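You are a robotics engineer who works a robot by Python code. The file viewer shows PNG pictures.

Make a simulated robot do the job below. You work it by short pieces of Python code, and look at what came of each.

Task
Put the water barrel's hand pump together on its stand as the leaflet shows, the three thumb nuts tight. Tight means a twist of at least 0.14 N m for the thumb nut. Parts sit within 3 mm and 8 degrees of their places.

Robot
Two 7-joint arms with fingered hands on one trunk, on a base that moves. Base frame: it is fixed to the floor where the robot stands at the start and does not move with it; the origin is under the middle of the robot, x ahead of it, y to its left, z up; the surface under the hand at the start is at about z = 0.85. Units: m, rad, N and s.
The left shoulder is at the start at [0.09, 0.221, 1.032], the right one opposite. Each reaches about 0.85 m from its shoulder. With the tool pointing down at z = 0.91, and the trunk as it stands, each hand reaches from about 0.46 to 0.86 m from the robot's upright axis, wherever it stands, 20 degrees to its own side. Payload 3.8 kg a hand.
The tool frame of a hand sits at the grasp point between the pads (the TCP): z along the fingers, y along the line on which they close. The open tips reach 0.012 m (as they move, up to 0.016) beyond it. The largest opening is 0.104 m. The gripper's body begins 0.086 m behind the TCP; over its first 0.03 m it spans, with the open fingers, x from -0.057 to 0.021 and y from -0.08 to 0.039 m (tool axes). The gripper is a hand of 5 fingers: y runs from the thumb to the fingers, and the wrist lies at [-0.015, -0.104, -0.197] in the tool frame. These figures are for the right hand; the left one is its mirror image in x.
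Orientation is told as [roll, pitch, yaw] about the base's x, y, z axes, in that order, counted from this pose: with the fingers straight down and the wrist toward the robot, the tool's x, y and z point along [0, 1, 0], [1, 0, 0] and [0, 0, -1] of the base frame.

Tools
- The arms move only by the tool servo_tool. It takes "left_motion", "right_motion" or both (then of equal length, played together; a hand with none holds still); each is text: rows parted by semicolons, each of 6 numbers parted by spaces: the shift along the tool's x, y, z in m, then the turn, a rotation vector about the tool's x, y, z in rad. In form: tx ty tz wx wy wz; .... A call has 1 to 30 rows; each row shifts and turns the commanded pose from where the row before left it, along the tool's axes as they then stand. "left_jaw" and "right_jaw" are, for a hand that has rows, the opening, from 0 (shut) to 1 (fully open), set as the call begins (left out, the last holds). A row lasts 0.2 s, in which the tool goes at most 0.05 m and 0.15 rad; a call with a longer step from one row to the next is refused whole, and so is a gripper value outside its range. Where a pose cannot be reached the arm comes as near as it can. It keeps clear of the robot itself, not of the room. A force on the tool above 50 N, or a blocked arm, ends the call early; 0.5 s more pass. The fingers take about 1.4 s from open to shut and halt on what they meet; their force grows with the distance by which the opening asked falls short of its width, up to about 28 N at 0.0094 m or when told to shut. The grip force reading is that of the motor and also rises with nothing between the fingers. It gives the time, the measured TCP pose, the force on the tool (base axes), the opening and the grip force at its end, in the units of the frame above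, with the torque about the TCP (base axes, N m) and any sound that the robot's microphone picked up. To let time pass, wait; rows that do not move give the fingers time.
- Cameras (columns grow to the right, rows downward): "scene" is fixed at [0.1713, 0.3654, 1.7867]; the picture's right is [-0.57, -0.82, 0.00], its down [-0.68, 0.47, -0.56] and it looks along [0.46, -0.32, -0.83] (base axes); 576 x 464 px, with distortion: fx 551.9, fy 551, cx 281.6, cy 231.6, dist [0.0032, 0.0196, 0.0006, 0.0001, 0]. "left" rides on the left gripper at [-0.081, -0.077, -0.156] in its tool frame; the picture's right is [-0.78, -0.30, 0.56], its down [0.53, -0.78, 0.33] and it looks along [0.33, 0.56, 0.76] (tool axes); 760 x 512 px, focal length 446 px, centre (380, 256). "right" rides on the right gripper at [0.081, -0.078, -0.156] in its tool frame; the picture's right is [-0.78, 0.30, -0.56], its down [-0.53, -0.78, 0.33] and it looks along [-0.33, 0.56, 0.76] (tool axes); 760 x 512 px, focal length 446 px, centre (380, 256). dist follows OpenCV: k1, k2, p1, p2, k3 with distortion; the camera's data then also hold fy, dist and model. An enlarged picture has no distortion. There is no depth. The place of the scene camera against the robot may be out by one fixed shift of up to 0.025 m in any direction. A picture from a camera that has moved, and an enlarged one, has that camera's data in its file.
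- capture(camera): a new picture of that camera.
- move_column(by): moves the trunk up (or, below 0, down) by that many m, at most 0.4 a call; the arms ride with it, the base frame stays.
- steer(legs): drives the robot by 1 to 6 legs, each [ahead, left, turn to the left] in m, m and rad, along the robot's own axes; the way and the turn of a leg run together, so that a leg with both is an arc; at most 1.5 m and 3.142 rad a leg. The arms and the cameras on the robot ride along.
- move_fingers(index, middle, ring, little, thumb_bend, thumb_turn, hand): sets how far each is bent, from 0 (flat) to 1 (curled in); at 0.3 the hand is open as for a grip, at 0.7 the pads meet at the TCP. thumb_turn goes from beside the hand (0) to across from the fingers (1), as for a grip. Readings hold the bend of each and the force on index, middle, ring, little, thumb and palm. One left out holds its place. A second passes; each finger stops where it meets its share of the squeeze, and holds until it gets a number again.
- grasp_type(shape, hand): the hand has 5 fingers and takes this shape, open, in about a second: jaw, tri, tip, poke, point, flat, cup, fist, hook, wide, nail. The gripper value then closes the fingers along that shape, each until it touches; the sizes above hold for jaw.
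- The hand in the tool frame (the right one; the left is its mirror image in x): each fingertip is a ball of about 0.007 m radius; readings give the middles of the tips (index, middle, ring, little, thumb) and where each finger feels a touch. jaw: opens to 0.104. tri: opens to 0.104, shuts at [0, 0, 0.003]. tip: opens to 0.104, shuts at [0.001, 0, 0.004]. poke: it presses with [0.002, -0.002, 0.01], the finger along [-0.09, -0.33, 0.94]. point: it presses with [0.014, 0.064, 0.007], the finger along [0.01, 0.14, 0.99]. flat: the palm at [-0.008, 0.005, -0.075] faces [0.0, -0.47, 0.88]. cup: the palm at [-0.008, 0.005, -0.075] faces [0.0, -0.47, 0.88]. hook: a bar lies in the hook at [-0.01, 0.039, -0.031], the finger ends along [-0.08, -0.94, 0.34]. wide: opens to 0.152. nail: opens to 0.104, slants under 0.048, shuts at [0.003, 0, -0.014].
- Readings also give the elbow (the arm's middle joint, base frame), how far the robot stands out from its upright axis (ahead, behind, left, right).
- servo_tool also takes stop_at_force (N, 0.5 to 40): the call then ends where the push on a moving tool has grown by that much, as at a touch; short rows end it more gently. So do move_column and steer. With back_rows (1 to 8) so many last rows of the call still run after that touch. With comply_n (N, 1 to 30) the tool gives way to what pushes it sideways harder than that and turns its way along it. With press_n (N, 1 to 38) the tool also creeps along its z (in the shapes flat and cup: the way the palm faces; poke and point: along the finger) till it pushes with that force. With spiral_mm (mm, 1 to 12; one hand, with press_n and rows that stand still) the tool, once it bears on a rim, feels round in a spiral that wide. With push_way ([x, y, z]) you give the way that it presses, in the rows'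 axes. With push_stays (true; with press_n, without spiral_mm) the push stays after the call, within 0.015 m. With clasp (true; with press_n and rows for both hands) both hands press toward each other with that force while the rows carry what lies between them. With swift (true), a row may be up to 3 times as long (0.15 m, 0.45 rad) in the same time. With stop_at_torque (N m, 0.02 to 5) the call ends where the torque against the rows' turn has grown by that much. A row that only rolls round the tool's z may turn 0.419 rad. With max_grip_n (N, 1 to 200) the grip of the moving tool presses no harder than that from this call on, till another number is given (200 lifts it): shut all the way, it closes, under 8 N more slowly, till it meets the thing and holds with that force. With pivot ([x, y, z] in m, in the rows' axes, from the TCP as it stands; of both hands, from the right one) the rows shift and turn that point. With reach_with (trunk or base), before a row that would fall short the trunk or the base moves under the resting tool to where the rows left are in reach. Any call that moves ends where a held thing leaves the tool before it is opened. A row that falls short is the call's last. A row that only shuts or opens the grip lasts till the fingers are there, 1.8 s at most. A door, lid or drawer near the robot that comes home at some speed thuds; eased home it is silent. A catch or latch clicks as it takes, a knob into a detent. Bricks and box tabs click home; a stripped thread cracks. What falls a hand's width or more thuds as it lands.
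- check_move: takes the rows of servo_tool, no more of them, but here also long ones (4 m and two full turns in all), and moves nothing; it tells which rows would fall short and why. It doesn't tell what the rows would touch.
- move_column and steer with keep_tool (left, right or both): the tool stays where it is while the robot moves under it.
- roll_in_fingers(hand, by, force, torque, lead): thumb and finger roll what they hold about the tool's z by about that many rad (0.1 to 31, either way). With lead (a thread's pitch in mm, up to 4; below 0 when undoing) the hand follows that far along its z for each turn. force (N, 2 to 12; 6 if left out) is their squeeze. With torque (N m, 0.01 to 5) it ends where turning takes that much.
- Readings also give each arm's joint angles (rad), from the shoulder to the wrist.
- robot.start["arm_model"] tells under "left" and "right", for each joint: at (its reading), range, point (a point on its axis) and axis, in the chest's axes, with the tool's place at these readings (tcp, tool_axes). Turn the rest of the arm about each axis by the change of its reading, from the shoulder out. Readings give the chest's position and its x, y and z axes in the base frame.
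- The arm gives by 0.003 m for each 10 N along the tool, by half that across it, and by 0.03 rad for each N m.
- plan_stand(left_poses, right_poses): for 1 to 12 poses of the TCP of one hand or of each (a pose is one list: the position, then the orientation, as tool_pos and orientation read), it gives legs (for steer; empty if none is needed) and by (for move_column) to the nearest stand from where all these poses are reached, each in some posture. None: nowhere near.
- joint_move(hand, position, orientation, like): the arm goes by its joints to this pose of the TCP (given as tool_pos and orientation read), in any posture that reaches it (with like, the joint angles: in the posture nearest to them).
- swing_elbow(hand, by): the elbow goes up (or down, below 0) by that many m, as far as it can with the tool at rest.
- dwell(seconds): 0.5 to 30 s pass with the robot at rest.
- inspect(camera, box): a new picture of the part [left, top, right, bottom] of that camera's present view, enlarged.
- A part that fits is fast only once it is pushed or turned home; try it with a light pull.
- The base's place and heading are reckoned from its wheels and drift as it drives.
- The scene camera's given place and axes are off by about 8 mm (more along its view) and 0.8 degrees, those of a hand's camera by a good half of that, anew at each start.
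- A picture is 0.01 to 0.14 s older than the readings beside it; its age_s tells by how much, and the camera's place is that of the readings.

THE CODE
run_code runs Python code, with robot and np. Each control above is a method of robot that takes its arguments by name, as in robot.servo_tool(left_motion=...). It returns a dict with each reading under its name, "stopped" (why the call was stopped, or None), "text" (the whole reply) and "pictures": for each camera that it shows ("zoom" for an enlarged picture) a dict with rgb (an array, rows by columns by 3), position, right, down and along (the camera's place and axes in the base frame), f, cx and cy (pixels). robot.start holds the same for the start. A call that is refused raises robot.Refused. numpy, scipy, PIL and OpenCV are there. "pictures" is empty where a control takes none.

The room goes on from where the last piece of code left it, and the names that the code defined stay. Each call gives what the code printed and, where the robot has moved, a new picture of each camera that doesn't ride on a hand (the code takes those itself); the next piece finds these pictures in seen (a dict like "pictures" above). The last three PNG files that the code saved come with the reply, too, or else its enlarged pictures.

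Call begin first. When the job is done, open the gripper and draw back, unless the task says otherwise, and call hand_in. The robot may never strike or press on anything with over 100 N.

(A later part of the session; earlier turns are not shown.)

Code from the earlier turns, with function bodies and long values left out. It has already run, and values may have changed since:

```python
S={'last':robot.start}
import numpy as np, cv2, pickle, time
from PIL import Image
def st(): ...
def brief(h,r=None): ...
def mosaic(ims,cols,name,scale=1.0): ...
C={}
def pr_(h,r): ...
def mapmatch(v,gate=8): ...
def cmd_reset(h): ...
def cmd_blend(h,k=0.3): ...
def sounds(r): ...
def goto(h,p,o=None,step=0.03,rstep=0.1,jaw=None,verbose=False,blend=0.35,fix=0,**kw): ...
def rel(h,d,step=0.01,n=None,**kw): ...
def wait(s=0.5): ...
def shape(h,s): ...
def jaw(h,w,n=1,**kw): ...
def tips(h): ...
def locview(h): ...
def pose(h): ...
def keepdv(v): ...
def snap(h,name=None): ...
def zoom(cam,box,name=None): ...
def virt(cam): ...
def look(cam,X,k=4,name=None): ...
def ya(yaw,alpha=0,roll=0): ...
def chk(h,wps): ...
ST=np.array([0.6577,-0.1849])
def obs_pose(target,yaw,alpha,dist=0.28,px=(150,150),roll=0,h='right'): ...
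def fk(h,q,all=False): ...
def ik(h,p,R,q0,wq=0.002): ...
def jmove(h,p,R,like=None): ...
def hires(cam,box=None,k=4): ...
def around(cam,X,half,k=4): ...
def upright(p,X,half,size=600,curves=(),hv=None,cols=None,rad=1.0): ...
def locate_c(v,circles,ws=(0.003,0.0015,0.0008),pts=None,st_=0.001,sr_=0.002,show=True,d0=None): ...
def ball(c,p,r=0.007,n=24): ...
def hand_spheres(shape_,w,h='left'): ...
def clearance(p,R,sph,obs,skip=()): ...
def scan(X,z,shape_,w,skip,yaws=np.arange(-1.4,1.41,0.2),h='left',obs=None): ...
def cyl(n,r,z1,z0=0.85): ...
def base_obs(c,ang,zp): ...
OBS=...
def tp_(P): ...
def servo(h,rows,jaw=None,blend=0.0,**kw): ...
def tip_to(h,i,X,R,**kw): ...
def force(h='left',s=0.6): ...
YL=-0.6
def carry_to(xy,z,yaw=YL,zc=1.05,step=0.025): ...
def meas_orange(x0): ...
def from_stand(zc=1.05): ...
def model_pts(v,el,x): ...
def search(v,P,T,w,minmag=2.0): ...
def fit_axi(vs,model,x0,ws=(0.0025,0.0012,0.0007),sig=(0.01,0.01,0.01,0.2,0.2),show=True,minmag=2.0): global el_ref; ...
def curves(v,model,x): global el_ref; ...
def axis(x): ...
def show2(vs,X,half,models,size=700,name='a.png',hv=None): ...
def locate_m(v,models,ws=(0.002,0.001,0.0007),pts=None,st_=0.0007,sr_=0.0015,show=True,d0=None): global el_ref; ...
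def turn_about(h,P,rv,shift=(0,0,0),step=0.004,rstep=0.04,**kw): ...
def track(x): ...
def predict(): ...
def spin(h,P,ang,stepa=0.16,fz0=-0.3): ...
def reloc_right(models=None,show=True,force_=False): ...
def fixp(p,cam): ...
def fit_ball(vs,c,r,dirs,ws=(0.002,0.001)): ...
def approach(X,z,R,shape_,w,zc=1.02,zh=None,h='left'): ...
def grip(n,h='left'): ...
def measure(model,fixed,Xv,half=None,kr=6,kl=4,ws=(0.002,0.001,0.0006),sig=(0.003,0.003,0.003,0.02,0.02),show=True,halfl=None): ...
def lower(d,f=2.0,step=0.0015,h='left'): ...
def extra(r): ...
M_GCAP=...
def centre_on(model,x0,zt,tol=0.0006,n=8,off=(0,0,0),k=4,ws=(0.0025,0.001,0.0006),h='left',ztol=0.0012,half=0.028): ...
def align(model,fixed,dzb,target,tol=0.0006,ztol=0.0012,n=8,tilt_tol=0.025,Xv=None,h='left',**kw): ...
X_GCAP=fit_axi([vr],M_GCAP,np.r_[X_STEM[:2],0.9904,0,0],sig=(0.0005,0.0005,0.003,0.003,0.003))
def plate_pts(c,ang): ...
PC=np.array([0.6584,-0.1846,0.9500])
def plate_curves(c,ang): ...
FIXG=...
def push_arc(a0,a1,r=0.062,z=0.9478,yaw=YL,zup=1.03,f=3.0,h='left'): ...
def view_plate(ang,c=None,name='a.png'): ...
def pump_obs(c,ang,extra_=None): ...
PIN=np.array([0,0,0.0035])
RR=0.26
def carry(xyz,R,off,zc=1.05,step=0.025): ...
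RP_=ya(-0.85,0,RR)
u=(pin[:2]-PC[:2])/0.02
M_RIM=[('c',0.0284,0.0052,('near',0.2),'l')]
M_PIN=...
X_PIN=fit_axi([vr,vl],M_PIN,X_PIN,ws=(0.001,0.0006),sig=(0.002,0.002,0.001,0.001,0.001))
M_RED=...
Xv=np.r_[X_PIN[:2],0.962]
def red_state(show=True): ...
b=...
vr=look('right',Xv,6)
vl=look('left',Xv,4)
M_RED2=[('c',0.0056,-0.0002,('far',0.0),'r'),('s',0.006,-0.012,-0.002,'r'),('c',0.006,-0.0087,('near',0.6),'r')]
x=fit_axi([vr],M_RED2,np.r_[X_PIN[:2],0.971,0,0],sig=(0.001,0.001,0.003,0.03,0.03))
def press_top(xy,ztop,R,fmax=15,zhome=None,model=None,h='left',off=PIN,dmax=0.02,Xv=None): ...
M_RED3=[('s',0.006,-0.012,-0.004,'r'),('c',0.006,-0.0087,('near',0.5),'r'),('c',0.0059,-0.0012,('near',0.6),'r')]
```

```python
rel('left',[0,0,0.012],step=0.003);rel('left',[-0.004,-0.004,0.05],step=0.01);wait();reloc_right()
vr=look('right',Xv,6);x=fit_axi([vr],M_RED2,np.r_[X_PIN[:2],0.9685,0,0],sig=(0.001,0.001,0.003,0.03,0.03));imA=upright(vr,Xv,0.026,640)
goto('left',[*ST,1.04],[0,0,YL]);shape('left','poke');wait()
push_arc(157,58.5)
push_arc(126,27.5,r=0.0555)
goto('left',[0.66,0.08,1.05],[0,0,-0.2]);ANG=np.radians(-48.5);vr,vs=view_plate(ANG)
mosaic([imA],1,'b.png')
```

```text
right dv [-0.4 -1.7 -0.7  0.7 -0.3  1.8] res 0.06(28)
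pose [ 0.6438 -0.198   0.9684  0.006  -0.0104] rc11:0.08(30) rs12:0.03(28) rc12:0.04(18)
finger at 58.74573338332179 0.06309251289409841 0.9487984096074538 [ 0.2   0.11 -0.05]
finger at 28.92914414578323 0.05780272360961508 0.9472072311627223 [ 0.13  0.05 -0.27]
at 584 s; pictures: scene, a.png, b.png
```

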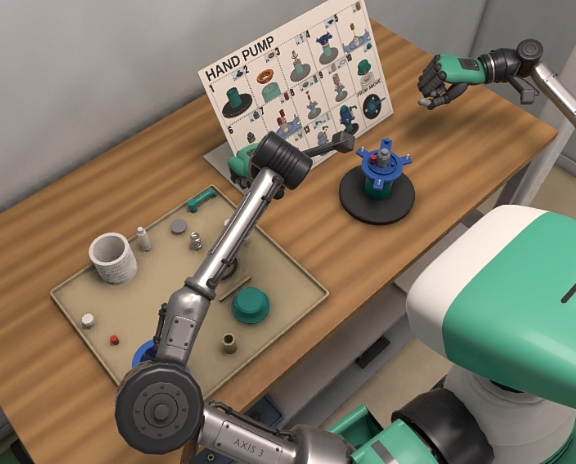

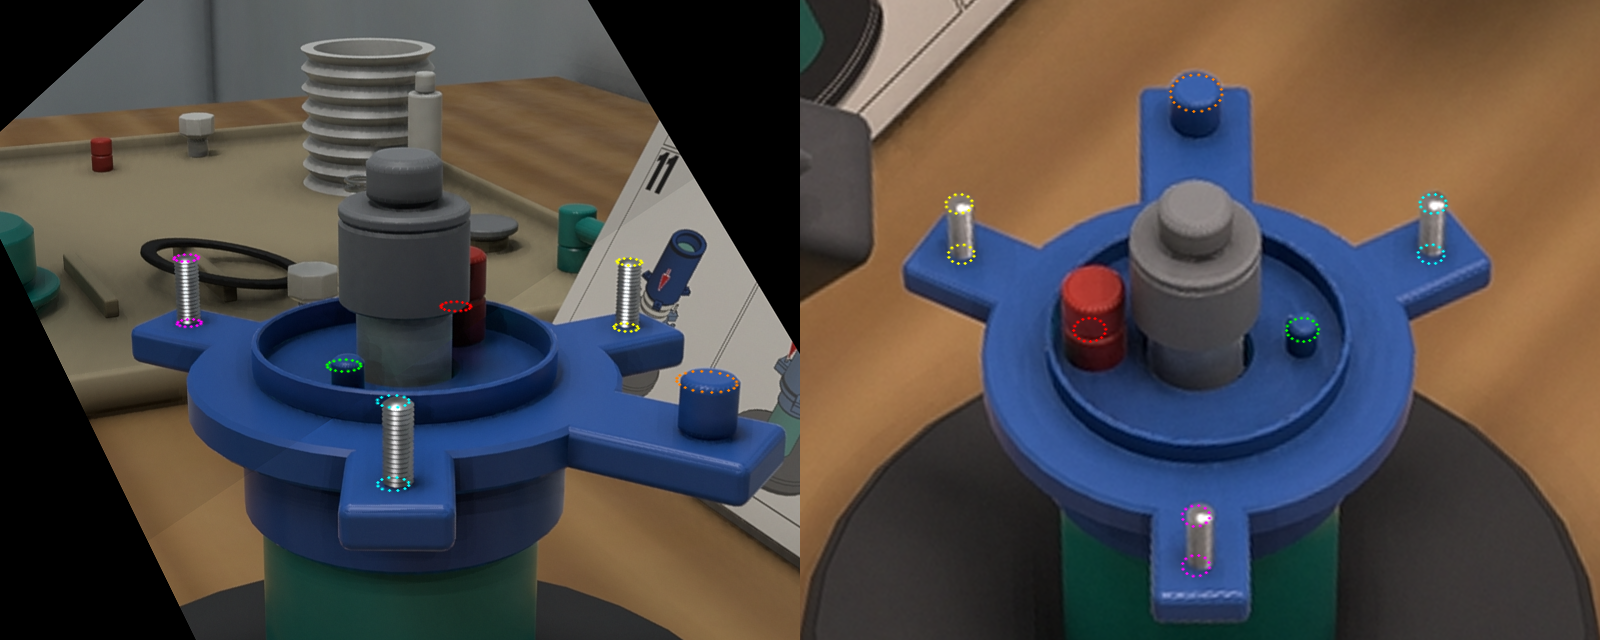

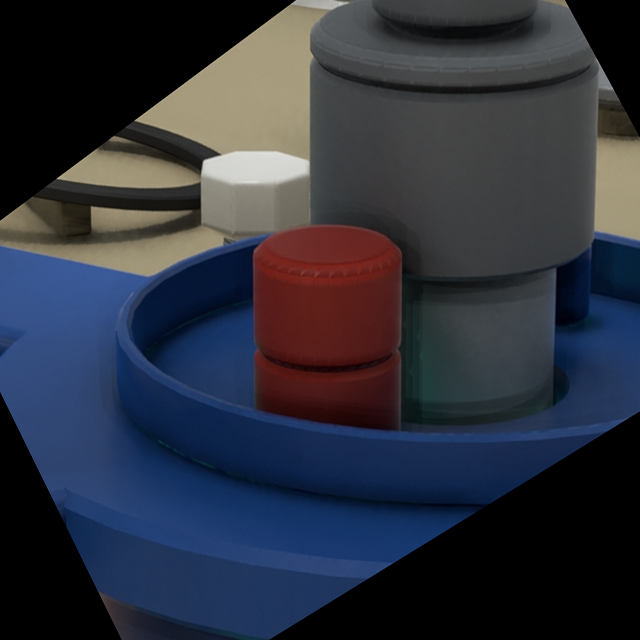

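```python
X=C['redB_top'][:2];R=ya(0.2,0,RR);p=np.r_[X,0.8705]-R@PIN
print([(n,round(d*1000,1)) for d,n in clearance(p,R,hand_spheres('tip',0.022),OBS,['redB'])[:3]],chk('left',[(p+[0,0,0.15],R),(p,R)]))
approach(p,p[2]+0.0005,R,'tip',0.022)
M_REDT=[('c',0.0058,-0.0002,None,''),('s',0.006,-0.016,-0.003,''),('c',0.006,-0.0168,('near',0.3),'')]
x=centre_on(M_REDT,np.r_[X,0.8739,0,0],0.8705,off=PIN,k=5,tol=0.0008,n=10)
imA=np.array(Image.open('a.png'))
grip(4);track(x)
rel('left',[0,0,0.012],step=0.004);rel('left',[0,0,0.04],step=0.012);wait();print(brief('left'))
del OBS['redB']
pin=plate_pts(PC,ANG)['pin2'];u=(pin[:2]-PC[:2])/0.02
carry([*(pin[:2]+0.003*u),0.982],RP_,PIN)
reloc_right();Xv=np.r_[pin[:2],0.968]
vr=look('right',Xv,6);vl=look('left',Xv,4)
X_RIM=fit_axi([vr],[('c',0.0284,0.0062,('far',0.0),'r'),('c',0.0274,0.0064,('near',0.2),'r'),('s',0.0287,0.001,0.005,'r')],np.r_[PC,0,0],sig=(0.0007,0.0007,0.0005,0.003,0.003),ws=(0.001,0.0006))
locate_m(vl,[(M_RIM,X_RIM),([('s',0.0122,-0.014,-0.009,'l',(1,))],X_GCAP)])
X_PIN=fit_axi([vr,vl],M_PIN,np.r_[PC[:2]+0.0198*u,0.9586,0,0],ws=(0.0012,0.0006),sig=(0.002,0.002,0.001,0.001,0.001))
x=fit_axi([vr,vl],M_RED,predict()+[-0.0008,0.0010,0.001,0,0],ws=(0.002,0.0012,0.0006),sig=(0.003,0.003,0.003,0.05,0.05));track(x)
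show2([vr,vl],Xv,0.024,[(M_RED,x),(M_PIN,X_PIN),(M_RIM,X_RIM)],800)
```

```text
[('nutC', np.float64(21.3)), ('housing', np.float64(22.6)), ('rim', np.float64(26.0))] every row is in reach
left pos [0.6641 0.4088 0.8756] rpy [ 0.264 -0.002  0.202] F [-1.0, 0.0, -0.1] T [-0.05, -0.01, 0.02] w 0.0206 grip 0.0 ff [0.0, 0.0, 0.0, 0.0, 0.0, 0.0] stop=None
pose [ 0.6627  0.4123  0.874   0.     -0.    ] lc12:0.13(60) ls12:0.02(27) lc12:0.33(24)
[ 0.9  0.7 -1.9] [-1.9 -1.6  0.5] [-0.2  0.  -0. ] 
left pos [0.6646 0.409  0.8739] rpy [ 0.264 -0.002  0.202] F [0.8, -0.2, -0.1] T [0.01, 0.02, 0.01] w 0.0084 grip 3.6 ff [3.9, 0.1, 0.1, 0.0, 4.0, 0.1] stop=None tips [[-1.1, 11.6, 3.7], [7.7, -2.6, -55.1], [-0.2, -12.2, 3.9]] F [0.03, 0.07, -0.01]
left pos [0.665  0.4069 0.9253] rpy [ 0.264 -0.002  0.202] F [-0.3, 1.2, 0.2] T [-0.01, 0.0, 0.0] w 0.0084 grip 4.1 ff [3.9, 0.0, 0.0, 0.1, 4.0, 0.1] stop=None
left pos [ 0.6412 -0.2023  0.9892] rpy [ 0.265 -0.001 -0.859] F [0.0, 0.7, -0.3] T [0.02, -0.01, -0.01] w 0.0085 grip 4.3 ff [3.8, 0.0, 0.1, 0.1, 4.0, 0.1] stop=None
right dv [-0.5 -1.7 -0.6  0.7 -0.1  1.9] res 0.06(28)
pose [ 0.6585 -0.1848  0.95    0.0006 -0.0017] rc57:0.31(16) rc55:0.06(13) rs57:0.01(14)
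left dv [ 0.6  0.4 -0.2 -0.4  0.5 -0.2] res 0.11(17) 0.07(14)
pose [ 0.6441 -0.1981  0.9586 -0.     -0.    ] rs6:0.06(28) rc5:0.03(30) ls6:0.04(27) lc6:0.42(21)
pose [ 0.6415 -0.1977  0.9881 -0.0321  0.0369] rs12:0.03(14) rs12:0.03(14) rc11:0.31(17) rc12:0.11(9) lc12:0.06(29) ls12:0.07(14) lc12:0.17(20)
at 615 s; pictures: scene, a.png
```

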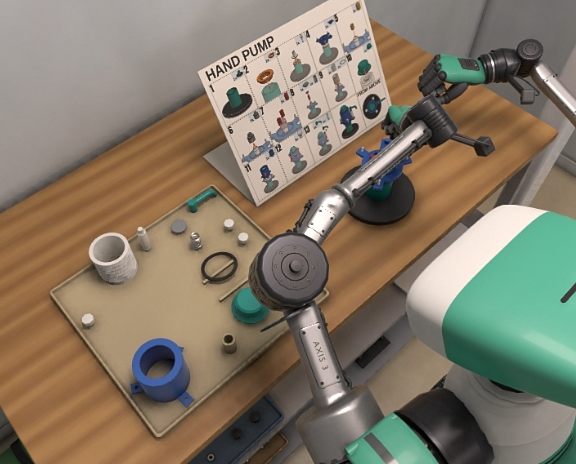

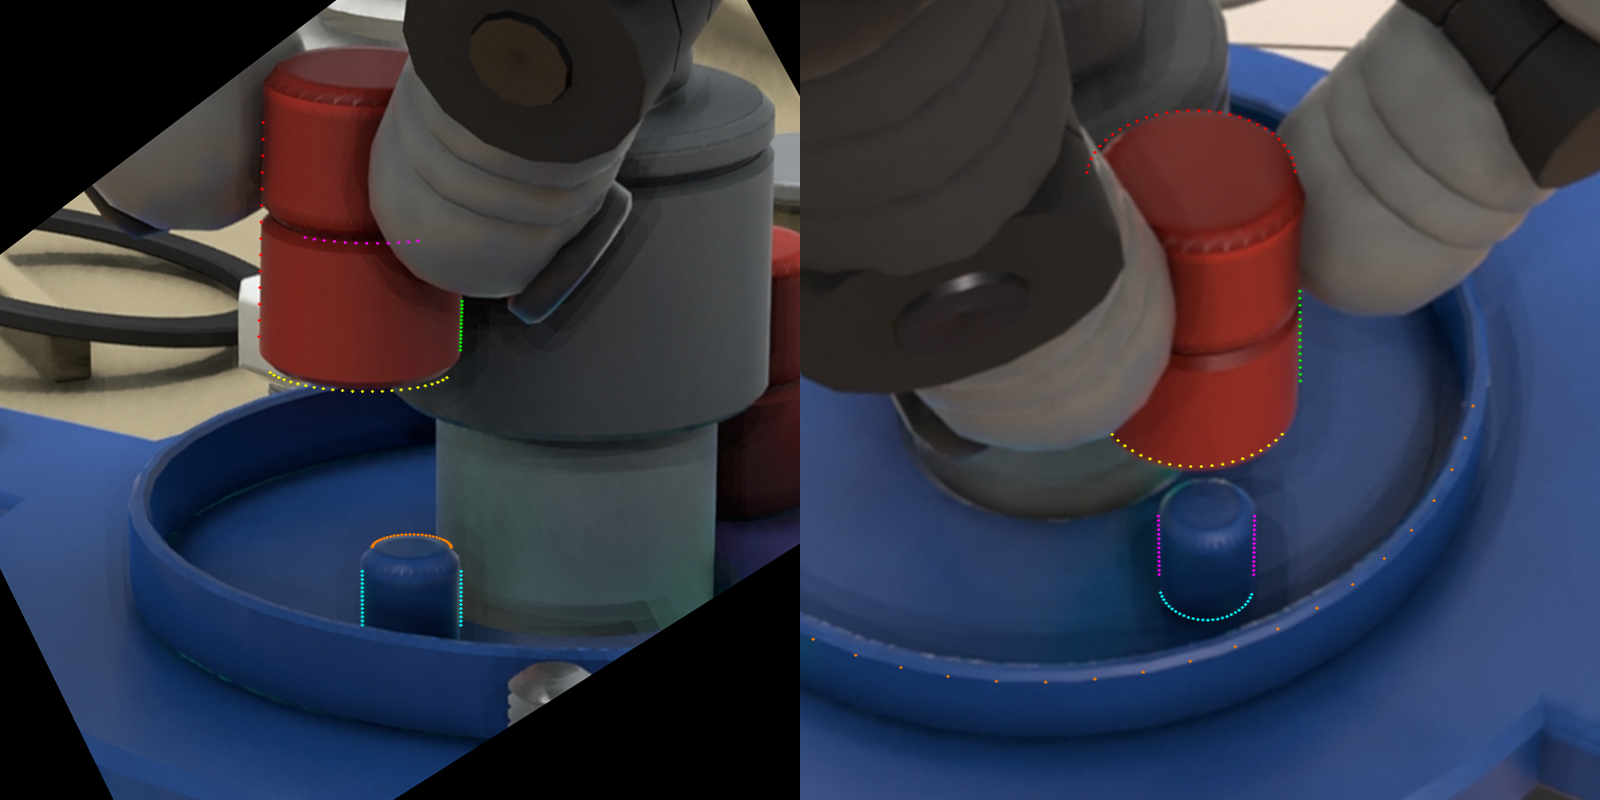

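```python
FIXP=[([('s',0.003,-0.0075,-0.005,'l'),('c',0.003,-0.008,('near',0.2),'l')],X_PIN),([('c',0.0284,0.0058,('near',0.2),'l')],X_RIM)]
rel('left',[0.0025,0.0,-0.006],step=0.003)
Xv=np.r_[X_PIN[:2],0.964]
x=align(M_RED,FIXP,-0.018,[*X_PIN[:2],0.9606],Xv=Xv,tilt_tol=0.07,tol=0.0005,ztol=0.0012,n=8,ws=(0.0015,0.001,0.0006))
show2(S['v'],Xv,0.022,[(M_RED,x),(M_PIN,X_PIN)],700)
```

```text
left dv [-0.3 -0.2  0.2  0.3 -0.2  0.2] res 0.07(28) 0.17(25) 0.27(17)
pose [ 0.6436 -0.1989  0.9809 -0.0235  0.041 ] rs12:0.03(14) rs12:0.04(14) rc11:0.43(2) rc12:0.05(9) lc12:0.10(30) ls12:0.05(14) lc12:0.06(20)
  err mm [ 1.3  1.2 -2.3] tilt [-0.023  0.041]
  err mm [-0.5 -0.8 -1.8] tilt [0.001 0.034]
  err mm [-0.8 -0.6 -1.4] tilt [0.021 0.029]
  err mm [-0.8  1.4  0.9] tilt [0.027 0.021]
  err mm [-0.4  0.8  0.4] tilt [0.047 0.041]
  err mm [-0.4 -2.1  0.3] tilt [0.047 0.049]
  err mm [ 1.  -0.6 -0.3] tilt [0.033 0.05 ]
  err mm [-0.1  0.1  0. ] tilt [0.037 0.053]
at 624 s; pictures: scene, a.png
```

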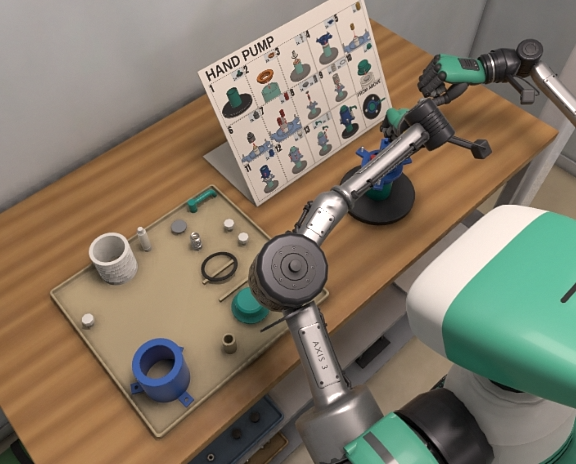

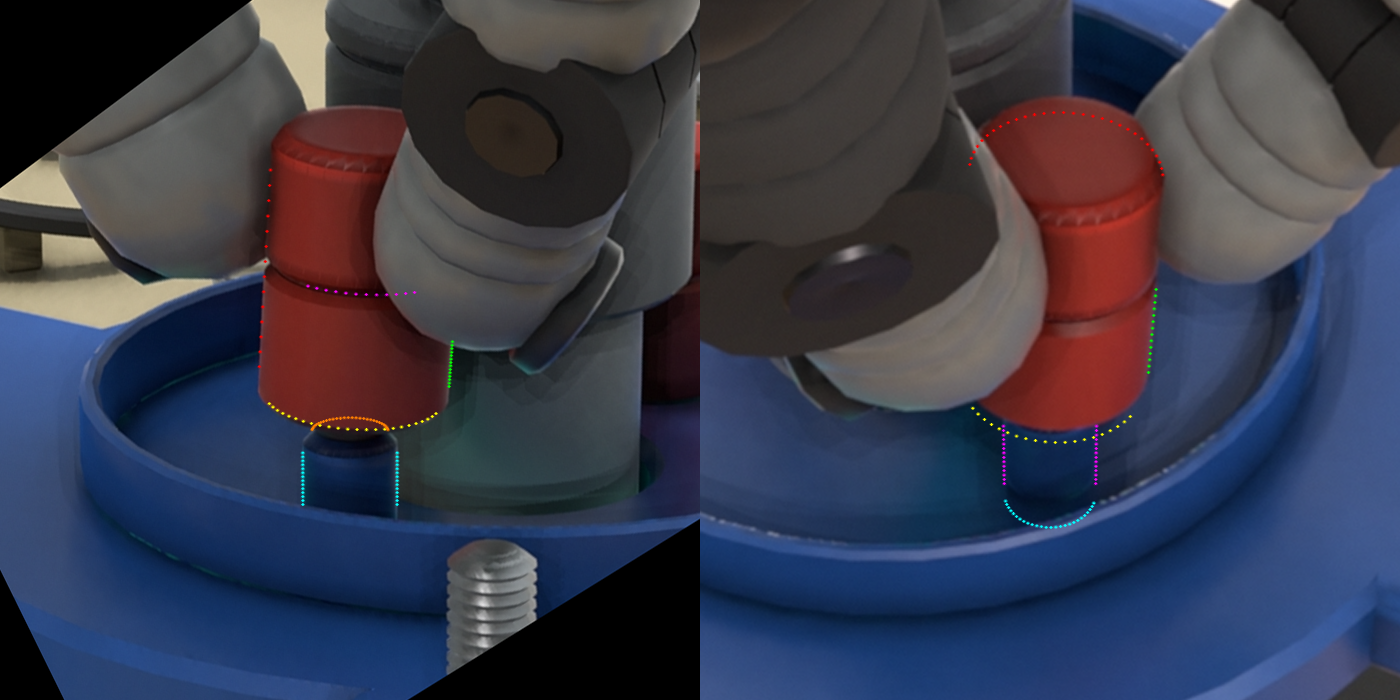

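```python
def red_state(show=True):
    wait();reloc_right(show=False);vr=look('right',Xv,6);vl=look('left',Xv,4)
    locate_m(vl,[([('c',0.0284,0.0058,('near',0.2),'l')],X_RIM),([('c',0.003,-0.008,('near',0.2),'l'),('s',0.003,-0.0078,-0.0065,'l')],X_PIN)],ws=(0.0012,0.0007),st_=0.001,sr_=0.002,show=False)
    x=fit_axi([vr,vl],M_RED,predict(),ws=(0.002,0.001,0.0006),sig=(0.003,0.003,0.003,0.05,0.05),show=show);track(x);S['v']=[vr,vl]
    b=x[:3]+axis(x)*-0.018;print('bottom - pin top',np.round((b-X_PIN[:3])*1000,1),'tilt',np.round(x[3:],3),'F',st()['left_mean force'],'w',st()['left_width']);return x,b
r=rel('left',[0,0,-0.004],step=0.0013,stop_at_force=1.5);x,b=red_state()
show2(S['v'],Xv,0.022,[(M_PIN,X_PIN)],700)
```

```text
pose [ 0.6451 -0.1955  0.9749 -0.0083  0.0425] rs12:0.15(14) rs12:0.05(11) rc11:0.04(24) rc12:0.28(9) lc12:0.40(22) ls12:0.05(13) lc12:0.49(2)
bottom - pin top [ 0.3  2.5 -1.7] tilt [-0.008  0.042] F [0.24, -0.16, 1.2] w 0.0076
at 626 s; pictures: scene, a.png
```

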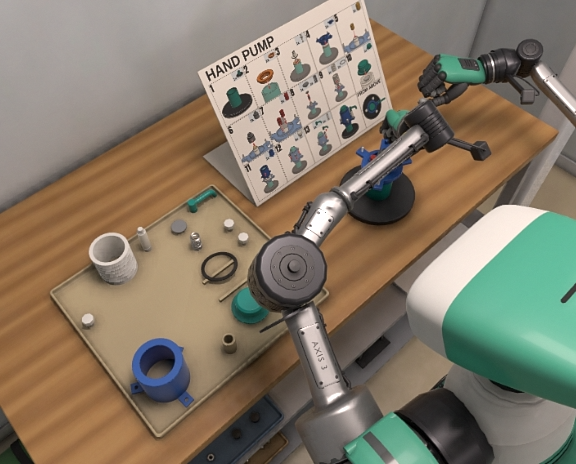

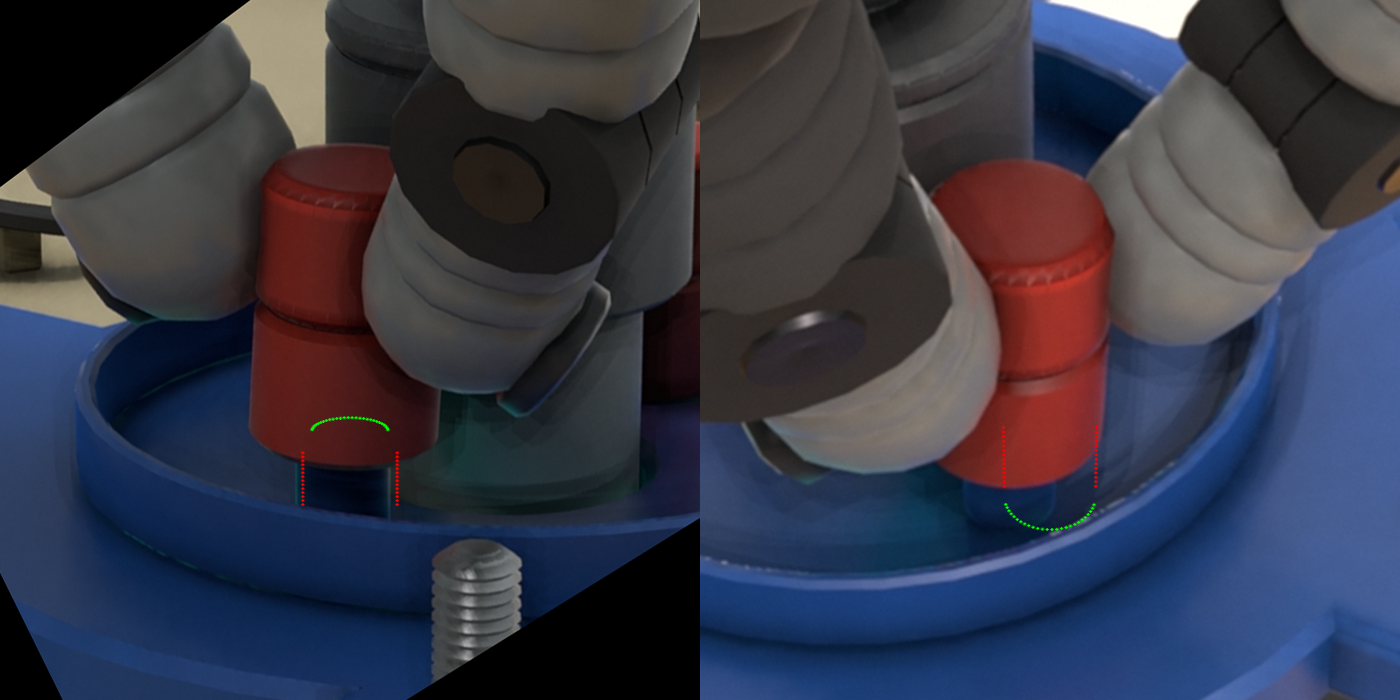

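```python
M_RED4=[('s',0.006,-0.013,-0.003,'r',(-1,)),('c',0.006,-0.0087,('near',0.75),'r'),('c',0.0056,-0.0002,('far',0.3),'r')]
xp=np.r_[X_PIN[:2],x[2],0,0.04]
for k in range(5):
    r=rel('left',[-0.0002,0,-0.002],step=0.001,stop_at_force=4);F=force();reloc_right(show=False);vr=look('right',Xv,6)
    xp=fit_axi([vr],M_RED4,xp-[0,0,0.0005,0,0],sig=(0.0007,0.0007,0.003,0.02,0.03),show=False);print(F,xp,st()['left_width'])
    if F[2]>5.5 or xp[2]<0.9715 or abs(xp[4])>0.15: break
imA=upright(vr,Xv,0.026,600,curves(vr,M_RED4,xp))
if xp[2]<0.9745 and abs(xp[4])<0.15:
    rel('left',[0,0,0.002],step=0.0015);jaw('left',0.019);wait()
    rel('left',[-0.001,-0.001,0.012],step=0.003,stop_at_force=2);rel('left',[-0.003,-0.003,0.02],step=0.008);wait();reloc_right()
    vr=look('right',Xv,6);x=fit_axi([vr],M_RED2,np.r_[X_PIN[:2],xp[2],0,0],sig=(0.001,0.001,0.003,0.03,0.03))
    mosaic([imA,upright(vr,Xv,0.026,600,curves(vr,M_RED2,x))],2,'a.png')
else: mosaic([imA],1,'a.png')
```

```text
[-0.35 -0.34  2.87] [ 0.6447 -0.1984  0.9749  0.0179  0.0516] 0.0076
[ 0.09 -0.61  4.75] [ 0.6445 -0.1985  0.9739  0.0417  0.0517] 0.0078
[-0.34 -0.51  5.1 ] [ 0.6446 -0.1986  0.9732  0.0555  0.05  ] 0.0078
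[-0.71  0.02  6.08] [ 0.6443 -0.1987  0.9727  0.0714  0.0287] 0.0078
right dv [-0.6 -1.8 -0.6  0.6  0.   2.2] res 0.04(28)
pose [ 0.6443 -0.1989  0.9726  0.0629  0.0147] rc11:0.10(30) rs12:0.05(28) rc12:0.07(18)
at 638 s; pictures: scene, a.png
```

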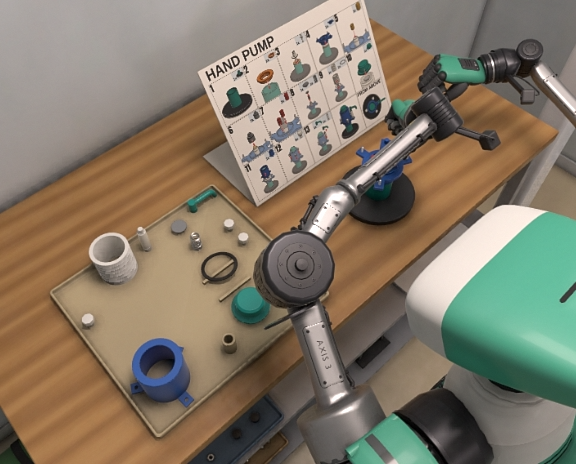

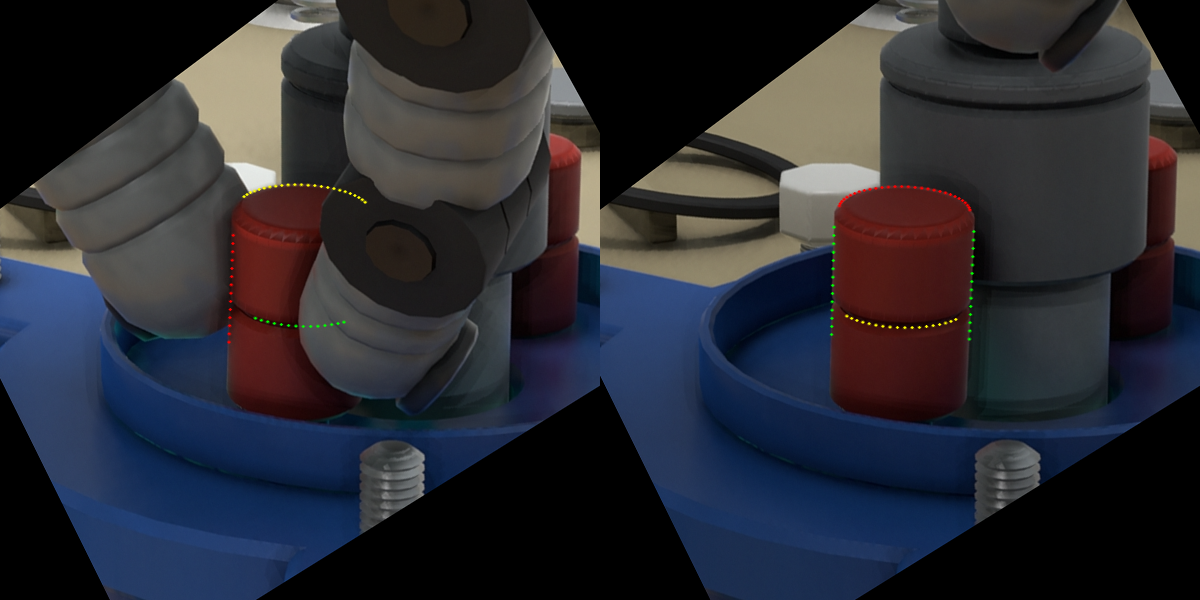

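```python
jaw('left',0.0,max_grip_n=4);wait(1.0)
S['xp']=x.copy()
press_top(x[:2]+0.0008*u,0.9726,RP_,fmax=11,model=M_RED3,Xv=Xv)
rel('left',[0,0,0.012],step=0.003);rel('left',[-0.004,-0.004,0.05],step=0.01);wait();reloc_right()
vr=look('right',[*ST,0.968],4);x=fit_axi([vr],M_RED2,np.r_[X_PIN[:2],0.9685,0,0],sig=(0.001,0.001,0.003,0.03,0.03))
X_GCAP=fit_axi([vr],M_GCAP,X_GCAP,sig=(0.0005,0.0005,0.003,0.01,0.01))
Image.fromarray(upright(vr,[*ST,0.968],0.035,700,curves(vr,M_RED2,x))).save('a.png')
```

```text
lateral err [-0.3  0.6  0. ]
z 0.9847 F [-0.15  0.28  0.08] top 0.9731
z 0.9838 F [-0.14  0.12  0.23] top 0.9731
z 0.9828 F [ 0.18 -0.2   0.88] top 0.9732
z 0.9803 F [-0.23  0.04  4.74] top 0.9723
z 0.9811 F [-0.4  -0.78  7.73] top 0.9731
z 0.9783 F [ 0.01 -0.18  6.38] top 0.9707
  >> heard : snap
z 0.9773 F [-0.17  0.    6.54] top 0.9695
z 0.9771 F [-0.01  0.11  9.9 ] top 0.9682
z 0.9769 F [-0.12 -0.14 12.93] top 0.9682
right dv [-0.2 -1.  -0.2 -0.3  0.3  2.5] res 0.06(28)
pose [ 0.6445 -0.1984  0.9683  0.0209 -0.0042] rc11:0.12(30) rs12:0.02(28) rc12:0.02(18)
pose [ 0.6584 -0.1847  0.9909  0.0052 -0.0022] rs24:0.03(28) rs14:0.04(28) rc24:0.17(21) rc13:0.20(28)
at 663 s; pictures: scene, a.png
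```

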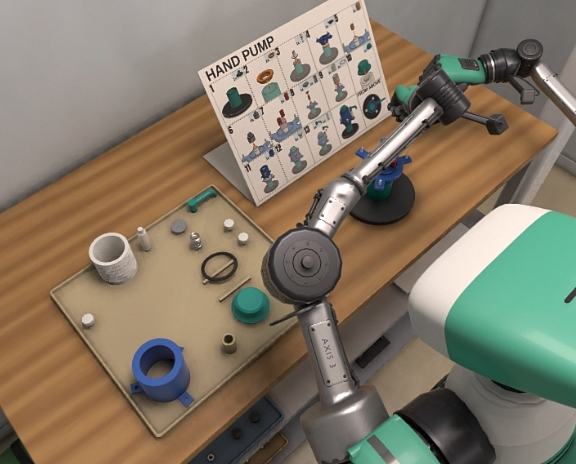

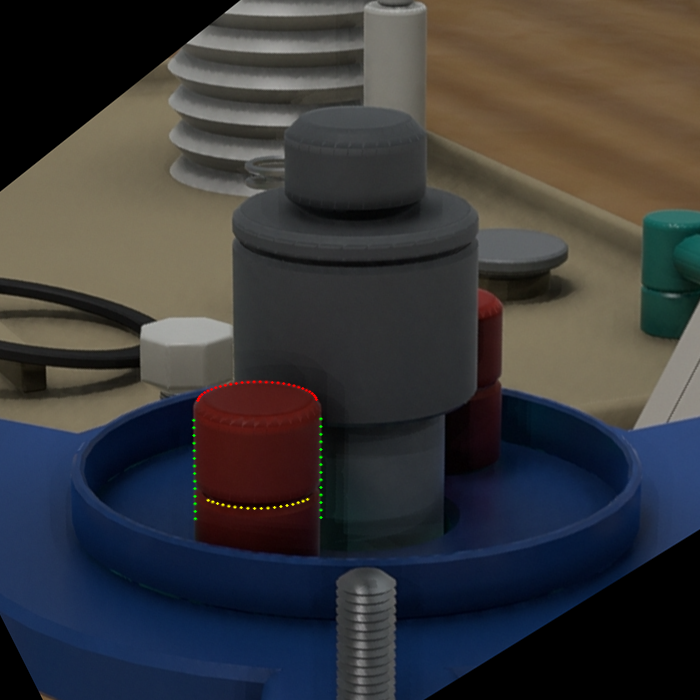

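```python
goto('left',[*ST,1.04],[0,0,YL]);S['xp']=X_GCAP.copy()
press_top(X_GCAP[:2],0.991,ya(YL),fmax=8,model=[('s',0.0122,-0.026,-0.014,'r'),('c',0.012,-0.0268,('near',0.3),'r')],Xv=np.r_[ST,0.975])
rel('left',[0,0,0.012],step=0.003)
X=C['spring_top'][:2]
scan(X,0.8895,'tri',0.034,['spring'],np.arange(-0.9,0.9,0.3))
from_stand();approach(X,0.8895,ya(-0.2),'tri',0.034,zh=0.925)
M_SPR=[('s',0.0096,-0.036,-0.004,''),('c',0.0097,-0.0015,('far',0.0),'l')]
wait();v=look('left',[*X,0.882],4);T=tips('left')
Image.fromarray(upright(v,[*X,0.882],0.03,700,curves(v,M_SPR,np.r_[X,0.8965,0,0]))).save('a.png')
```

```text
lateral err [-0.9  0.8  0. ]
z 1.0032 F [ 0.01 -0.11  0.24] top 0.9908
z 1.0027 F [ 0.7  -0.35  0.87] top 0.9911
z 1.0019 F [ 0.95 -0.34  4.38] top 0.9909
z 1.0019 F [ 0.36 -0.58  6.26] top 0.9907
z 1.0017 F [ 1.98 -1.46  8.52] top 0.9910
yaw -0.9 oring 22 disc 25 nutA 34 | yaw -0.6 oring 16 disc 21 nutA 40 | yaw -0.3 oring 12 disc 19 riser 38 | yaw -0.0 oring 10 disc 19 riser 34 | yaw 0.3 oring 10 disc 19 riser 37 | yaw 0.6 oring 11 disc 19 riser 47 | 
left pos [0.7581 0.1911 0.8899] rpy [ 0.002 -0.002 -0.202] F [0.4, 0.7, 0.3] T [0.0, -0.03, -0.03] w 0.0345 grip 0.1 ff [0.0, 0.1, 0.0, 0.0, 0.0, 0.1] stop=None
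at 695 s; pictures: scene, a.png
```

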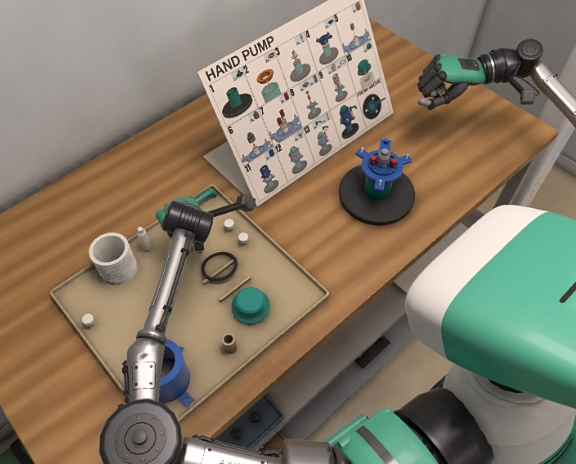

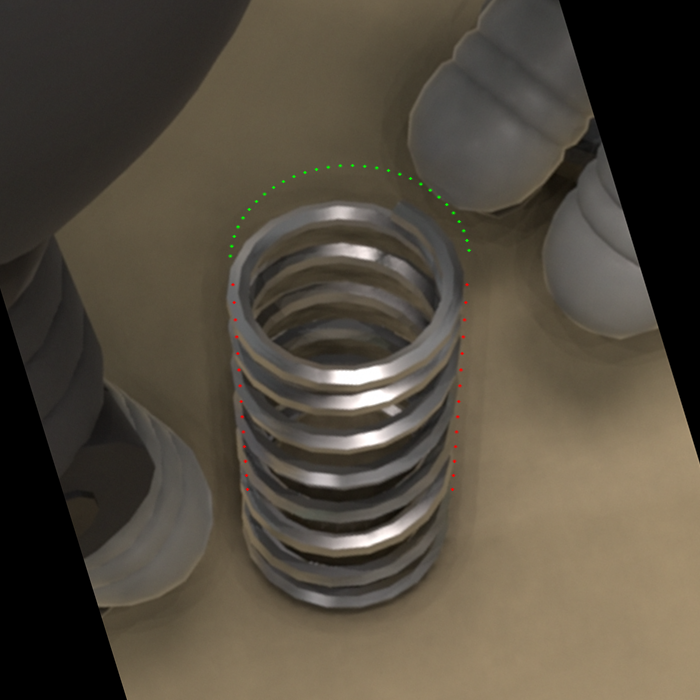

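```python
M_SPRT=[('s',0.0096,-0.036,-0.006,''),('c',0.0097,-0.039,('near',0.3),'l')]
x=centre_on(M_SPRT,np.r_[X,0.8965,0,0],0.8895,off=(0,-0.001,0),tol=0.0009,n=6)
grip(4);track(x)
r=rel('left',[0,0,0.02],step=0.003,stop_at_force=3);print(brief('left'))
rel('left',[0,0,0.04],step=0.012);wait();print(brief('left'))
del OBS['spring']
carry([*X_GCAP[:2],1.031],ya(YL),(0,0,0),zc=1.07)
reloc_right();Xv=np.r_[ST,1.008]
vr=around('right',Xv,0.03,4);vl=look('left',Xv,3)
FIXG=[([('s',0.0122,-0.026,-0.012,'')],X_GCAP),([('c',0.0284,0.0058,('near',0.2),'l')],X_RIM)]
locate_m(vl,FIXG)
M_SPR=[('s',0.0096,-0.038,-0.018,'r'),('s',0.0096,-0.008,-0.003,'r'),('s',0.0096,-0.037,-0.02,'l',(1,)),('s',0.0096,-0.008,-0.003,'l'),('c',0.0097,-0.039,('near',0.5),'l')]
x=fit_axi([vr,vl],M_SPR,predict(),ws=(0.002,0.001),sig=(0.003,0.003,0.001,0.05,0.05));track(x)
show2([vr,vl],Xv,0.036,[(M_SPR,x)]+FIXG,900)
```

```text
pose [0.7573 0.1972 0.8965 0.0001 0.    ] ls19:0.08(25) lc19:0.07(19)
[ 2.   3.9 -0.6] [-0.2 -0.9 -0.1] [-0.3 -0.7 -0.1] 
left pos [0.761  0.1951 0.8896] rpy [ 0.002 -0.002 -0.202] F [-0.1, -0.6, 0.2] T [-0.01, 0.02, -0.02] w 0.0097 grip 4.0 ff [2.7, 0.2, 0.0, 0.1, 3.0, 0.0] stop=None tips [[-8.6, 14.2, 4.0], [9.3, 5.3, 3.1], [-0.4, -13.4, 3.1]] F [-0.17, -0.06, -0.34]
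left pos [0.7593 0.1966 0.9098] rpy [ 0.004 -0.002 -0.204] F [-0.3, 0.4, 0.3] T [-0.01, 0.0, 0.01] w 0.0092 grip 3.6 ff [2.7, 0.2, 0.1, 0.1, 2.6, 0.1] stop=None
left pos [0.7591 0.1975 0.9468] rpy [ 0.002 -0.002 -0.202] F [-0.1, -0.3, -0.4] T [-0.01, -0.01, 0.02] w 0.0092 grip 3.0 ff [2.7, 0.2, 0.0, 0.0, 2.6, 0.0] stop=None
left pos [ 0.6593 -0.1858  1.03  ] rpy [ 0.001 -0.003 -0.606] F [0.7, -0.1, 0.5] T [0.0, 0.02, 0.01] w 0.0092 grip 2.1 ff [2.7, 0.2, 0.0, 0.0, 2.6, 0.1] stop=None
left dv [-0.9  0.7  0.2 -0.7 -1.   0.4] res 0.07(28) 0.11(23)
pose [ 0.6575 -0.1836  1.0379 -0.0477  0.0724] rs19:0.30(20) rs19:0.47(19) ls19:0.28(10) ls19:0.49(21) lc19:0.36(20)
at 713 s; pictures: scene, a.png
```

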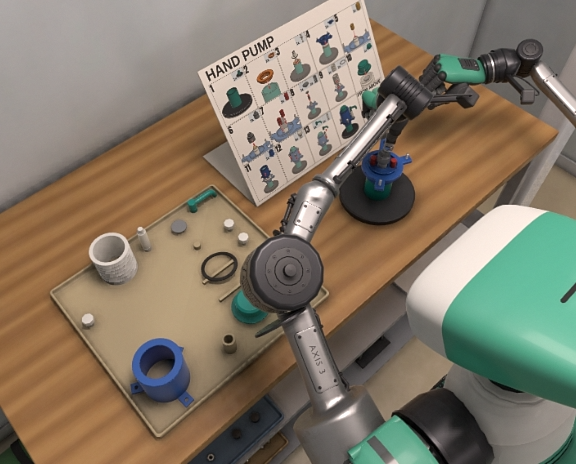

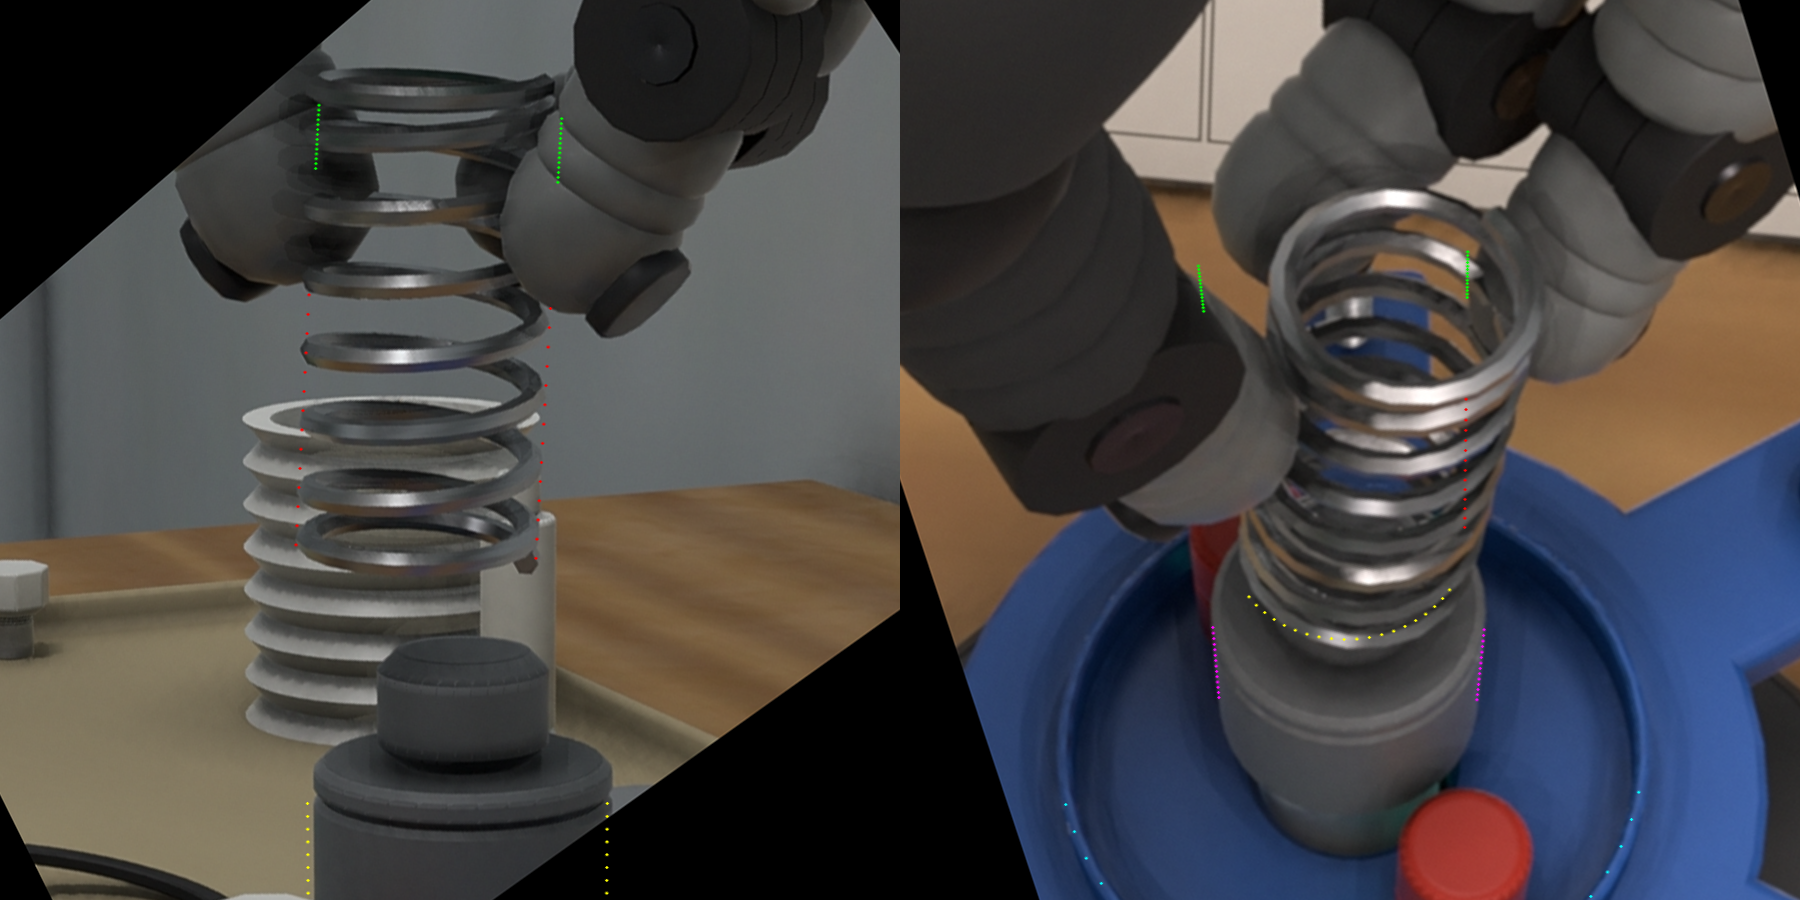

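```python
M_GPEG=[('s',0.007,-0.007,-0.0025,'r'),('s',0.0122,-0.012,-0.0095,'r'),('c',0.0062,0.0003,('far',0.0),'r')]
X_GCAP=fit_axi([vr],M_GPEG,X_GCAP+[0.0004,-0.0001,0,0,0],sig=(0.0005,0.0003,0.001,0.002,0.002),ws=(0.001,0.0006))
FIXG=[([('s',0.0122,-0.026,-0.012,'')],X_GCAP),([('c',0.0284,0.0058,('near',0.2),'l')],X_RIM)]
locate_m(vl,FIXG)
M_SPR=[('s',0.0095,-0.038,-0.016,'r'),('s',0.0096,-0.036,-0.012,'l',(1,)),('s',0.0096,-0.036,-0.027,'l',(-1,)),('c',0.0097,-0.002,('far',-0.3),'l'),('c',0.0077,-0.002,None,'l')]
x=fit_axi([vr,vl],M_SPR,np.r_[0.6555,-0.1888,1.0379,0.085,0.055],ws=(0.0015,0.001,0.0007),sig=(0.003,0.003,0.001,0.05,0.05));track(x)
show2([vr,vl],Xv,0.036,[(M_SPR,x),(M_GPEG,X_GCAP)],900)
```

```text
pose [ 0.6589 -0.1846  0.991   0.0054 -0.0021] rs14:0.11(20) rs24:0.11(28) rc12:0.18(29)
left dv [-0.9  0.7  0.3 -0.6 -1.   0.4] res 0.12(28) 0.10(23)
pose [ 0.655  -0.1876  1.0374  0.0353  0.012 ] rs19:0.15(18) ls19:0.35(13) ls19:0.06(5) lc19:0.35(21) lc15:0.22(50)
at 713 s; pictures: a.png
```

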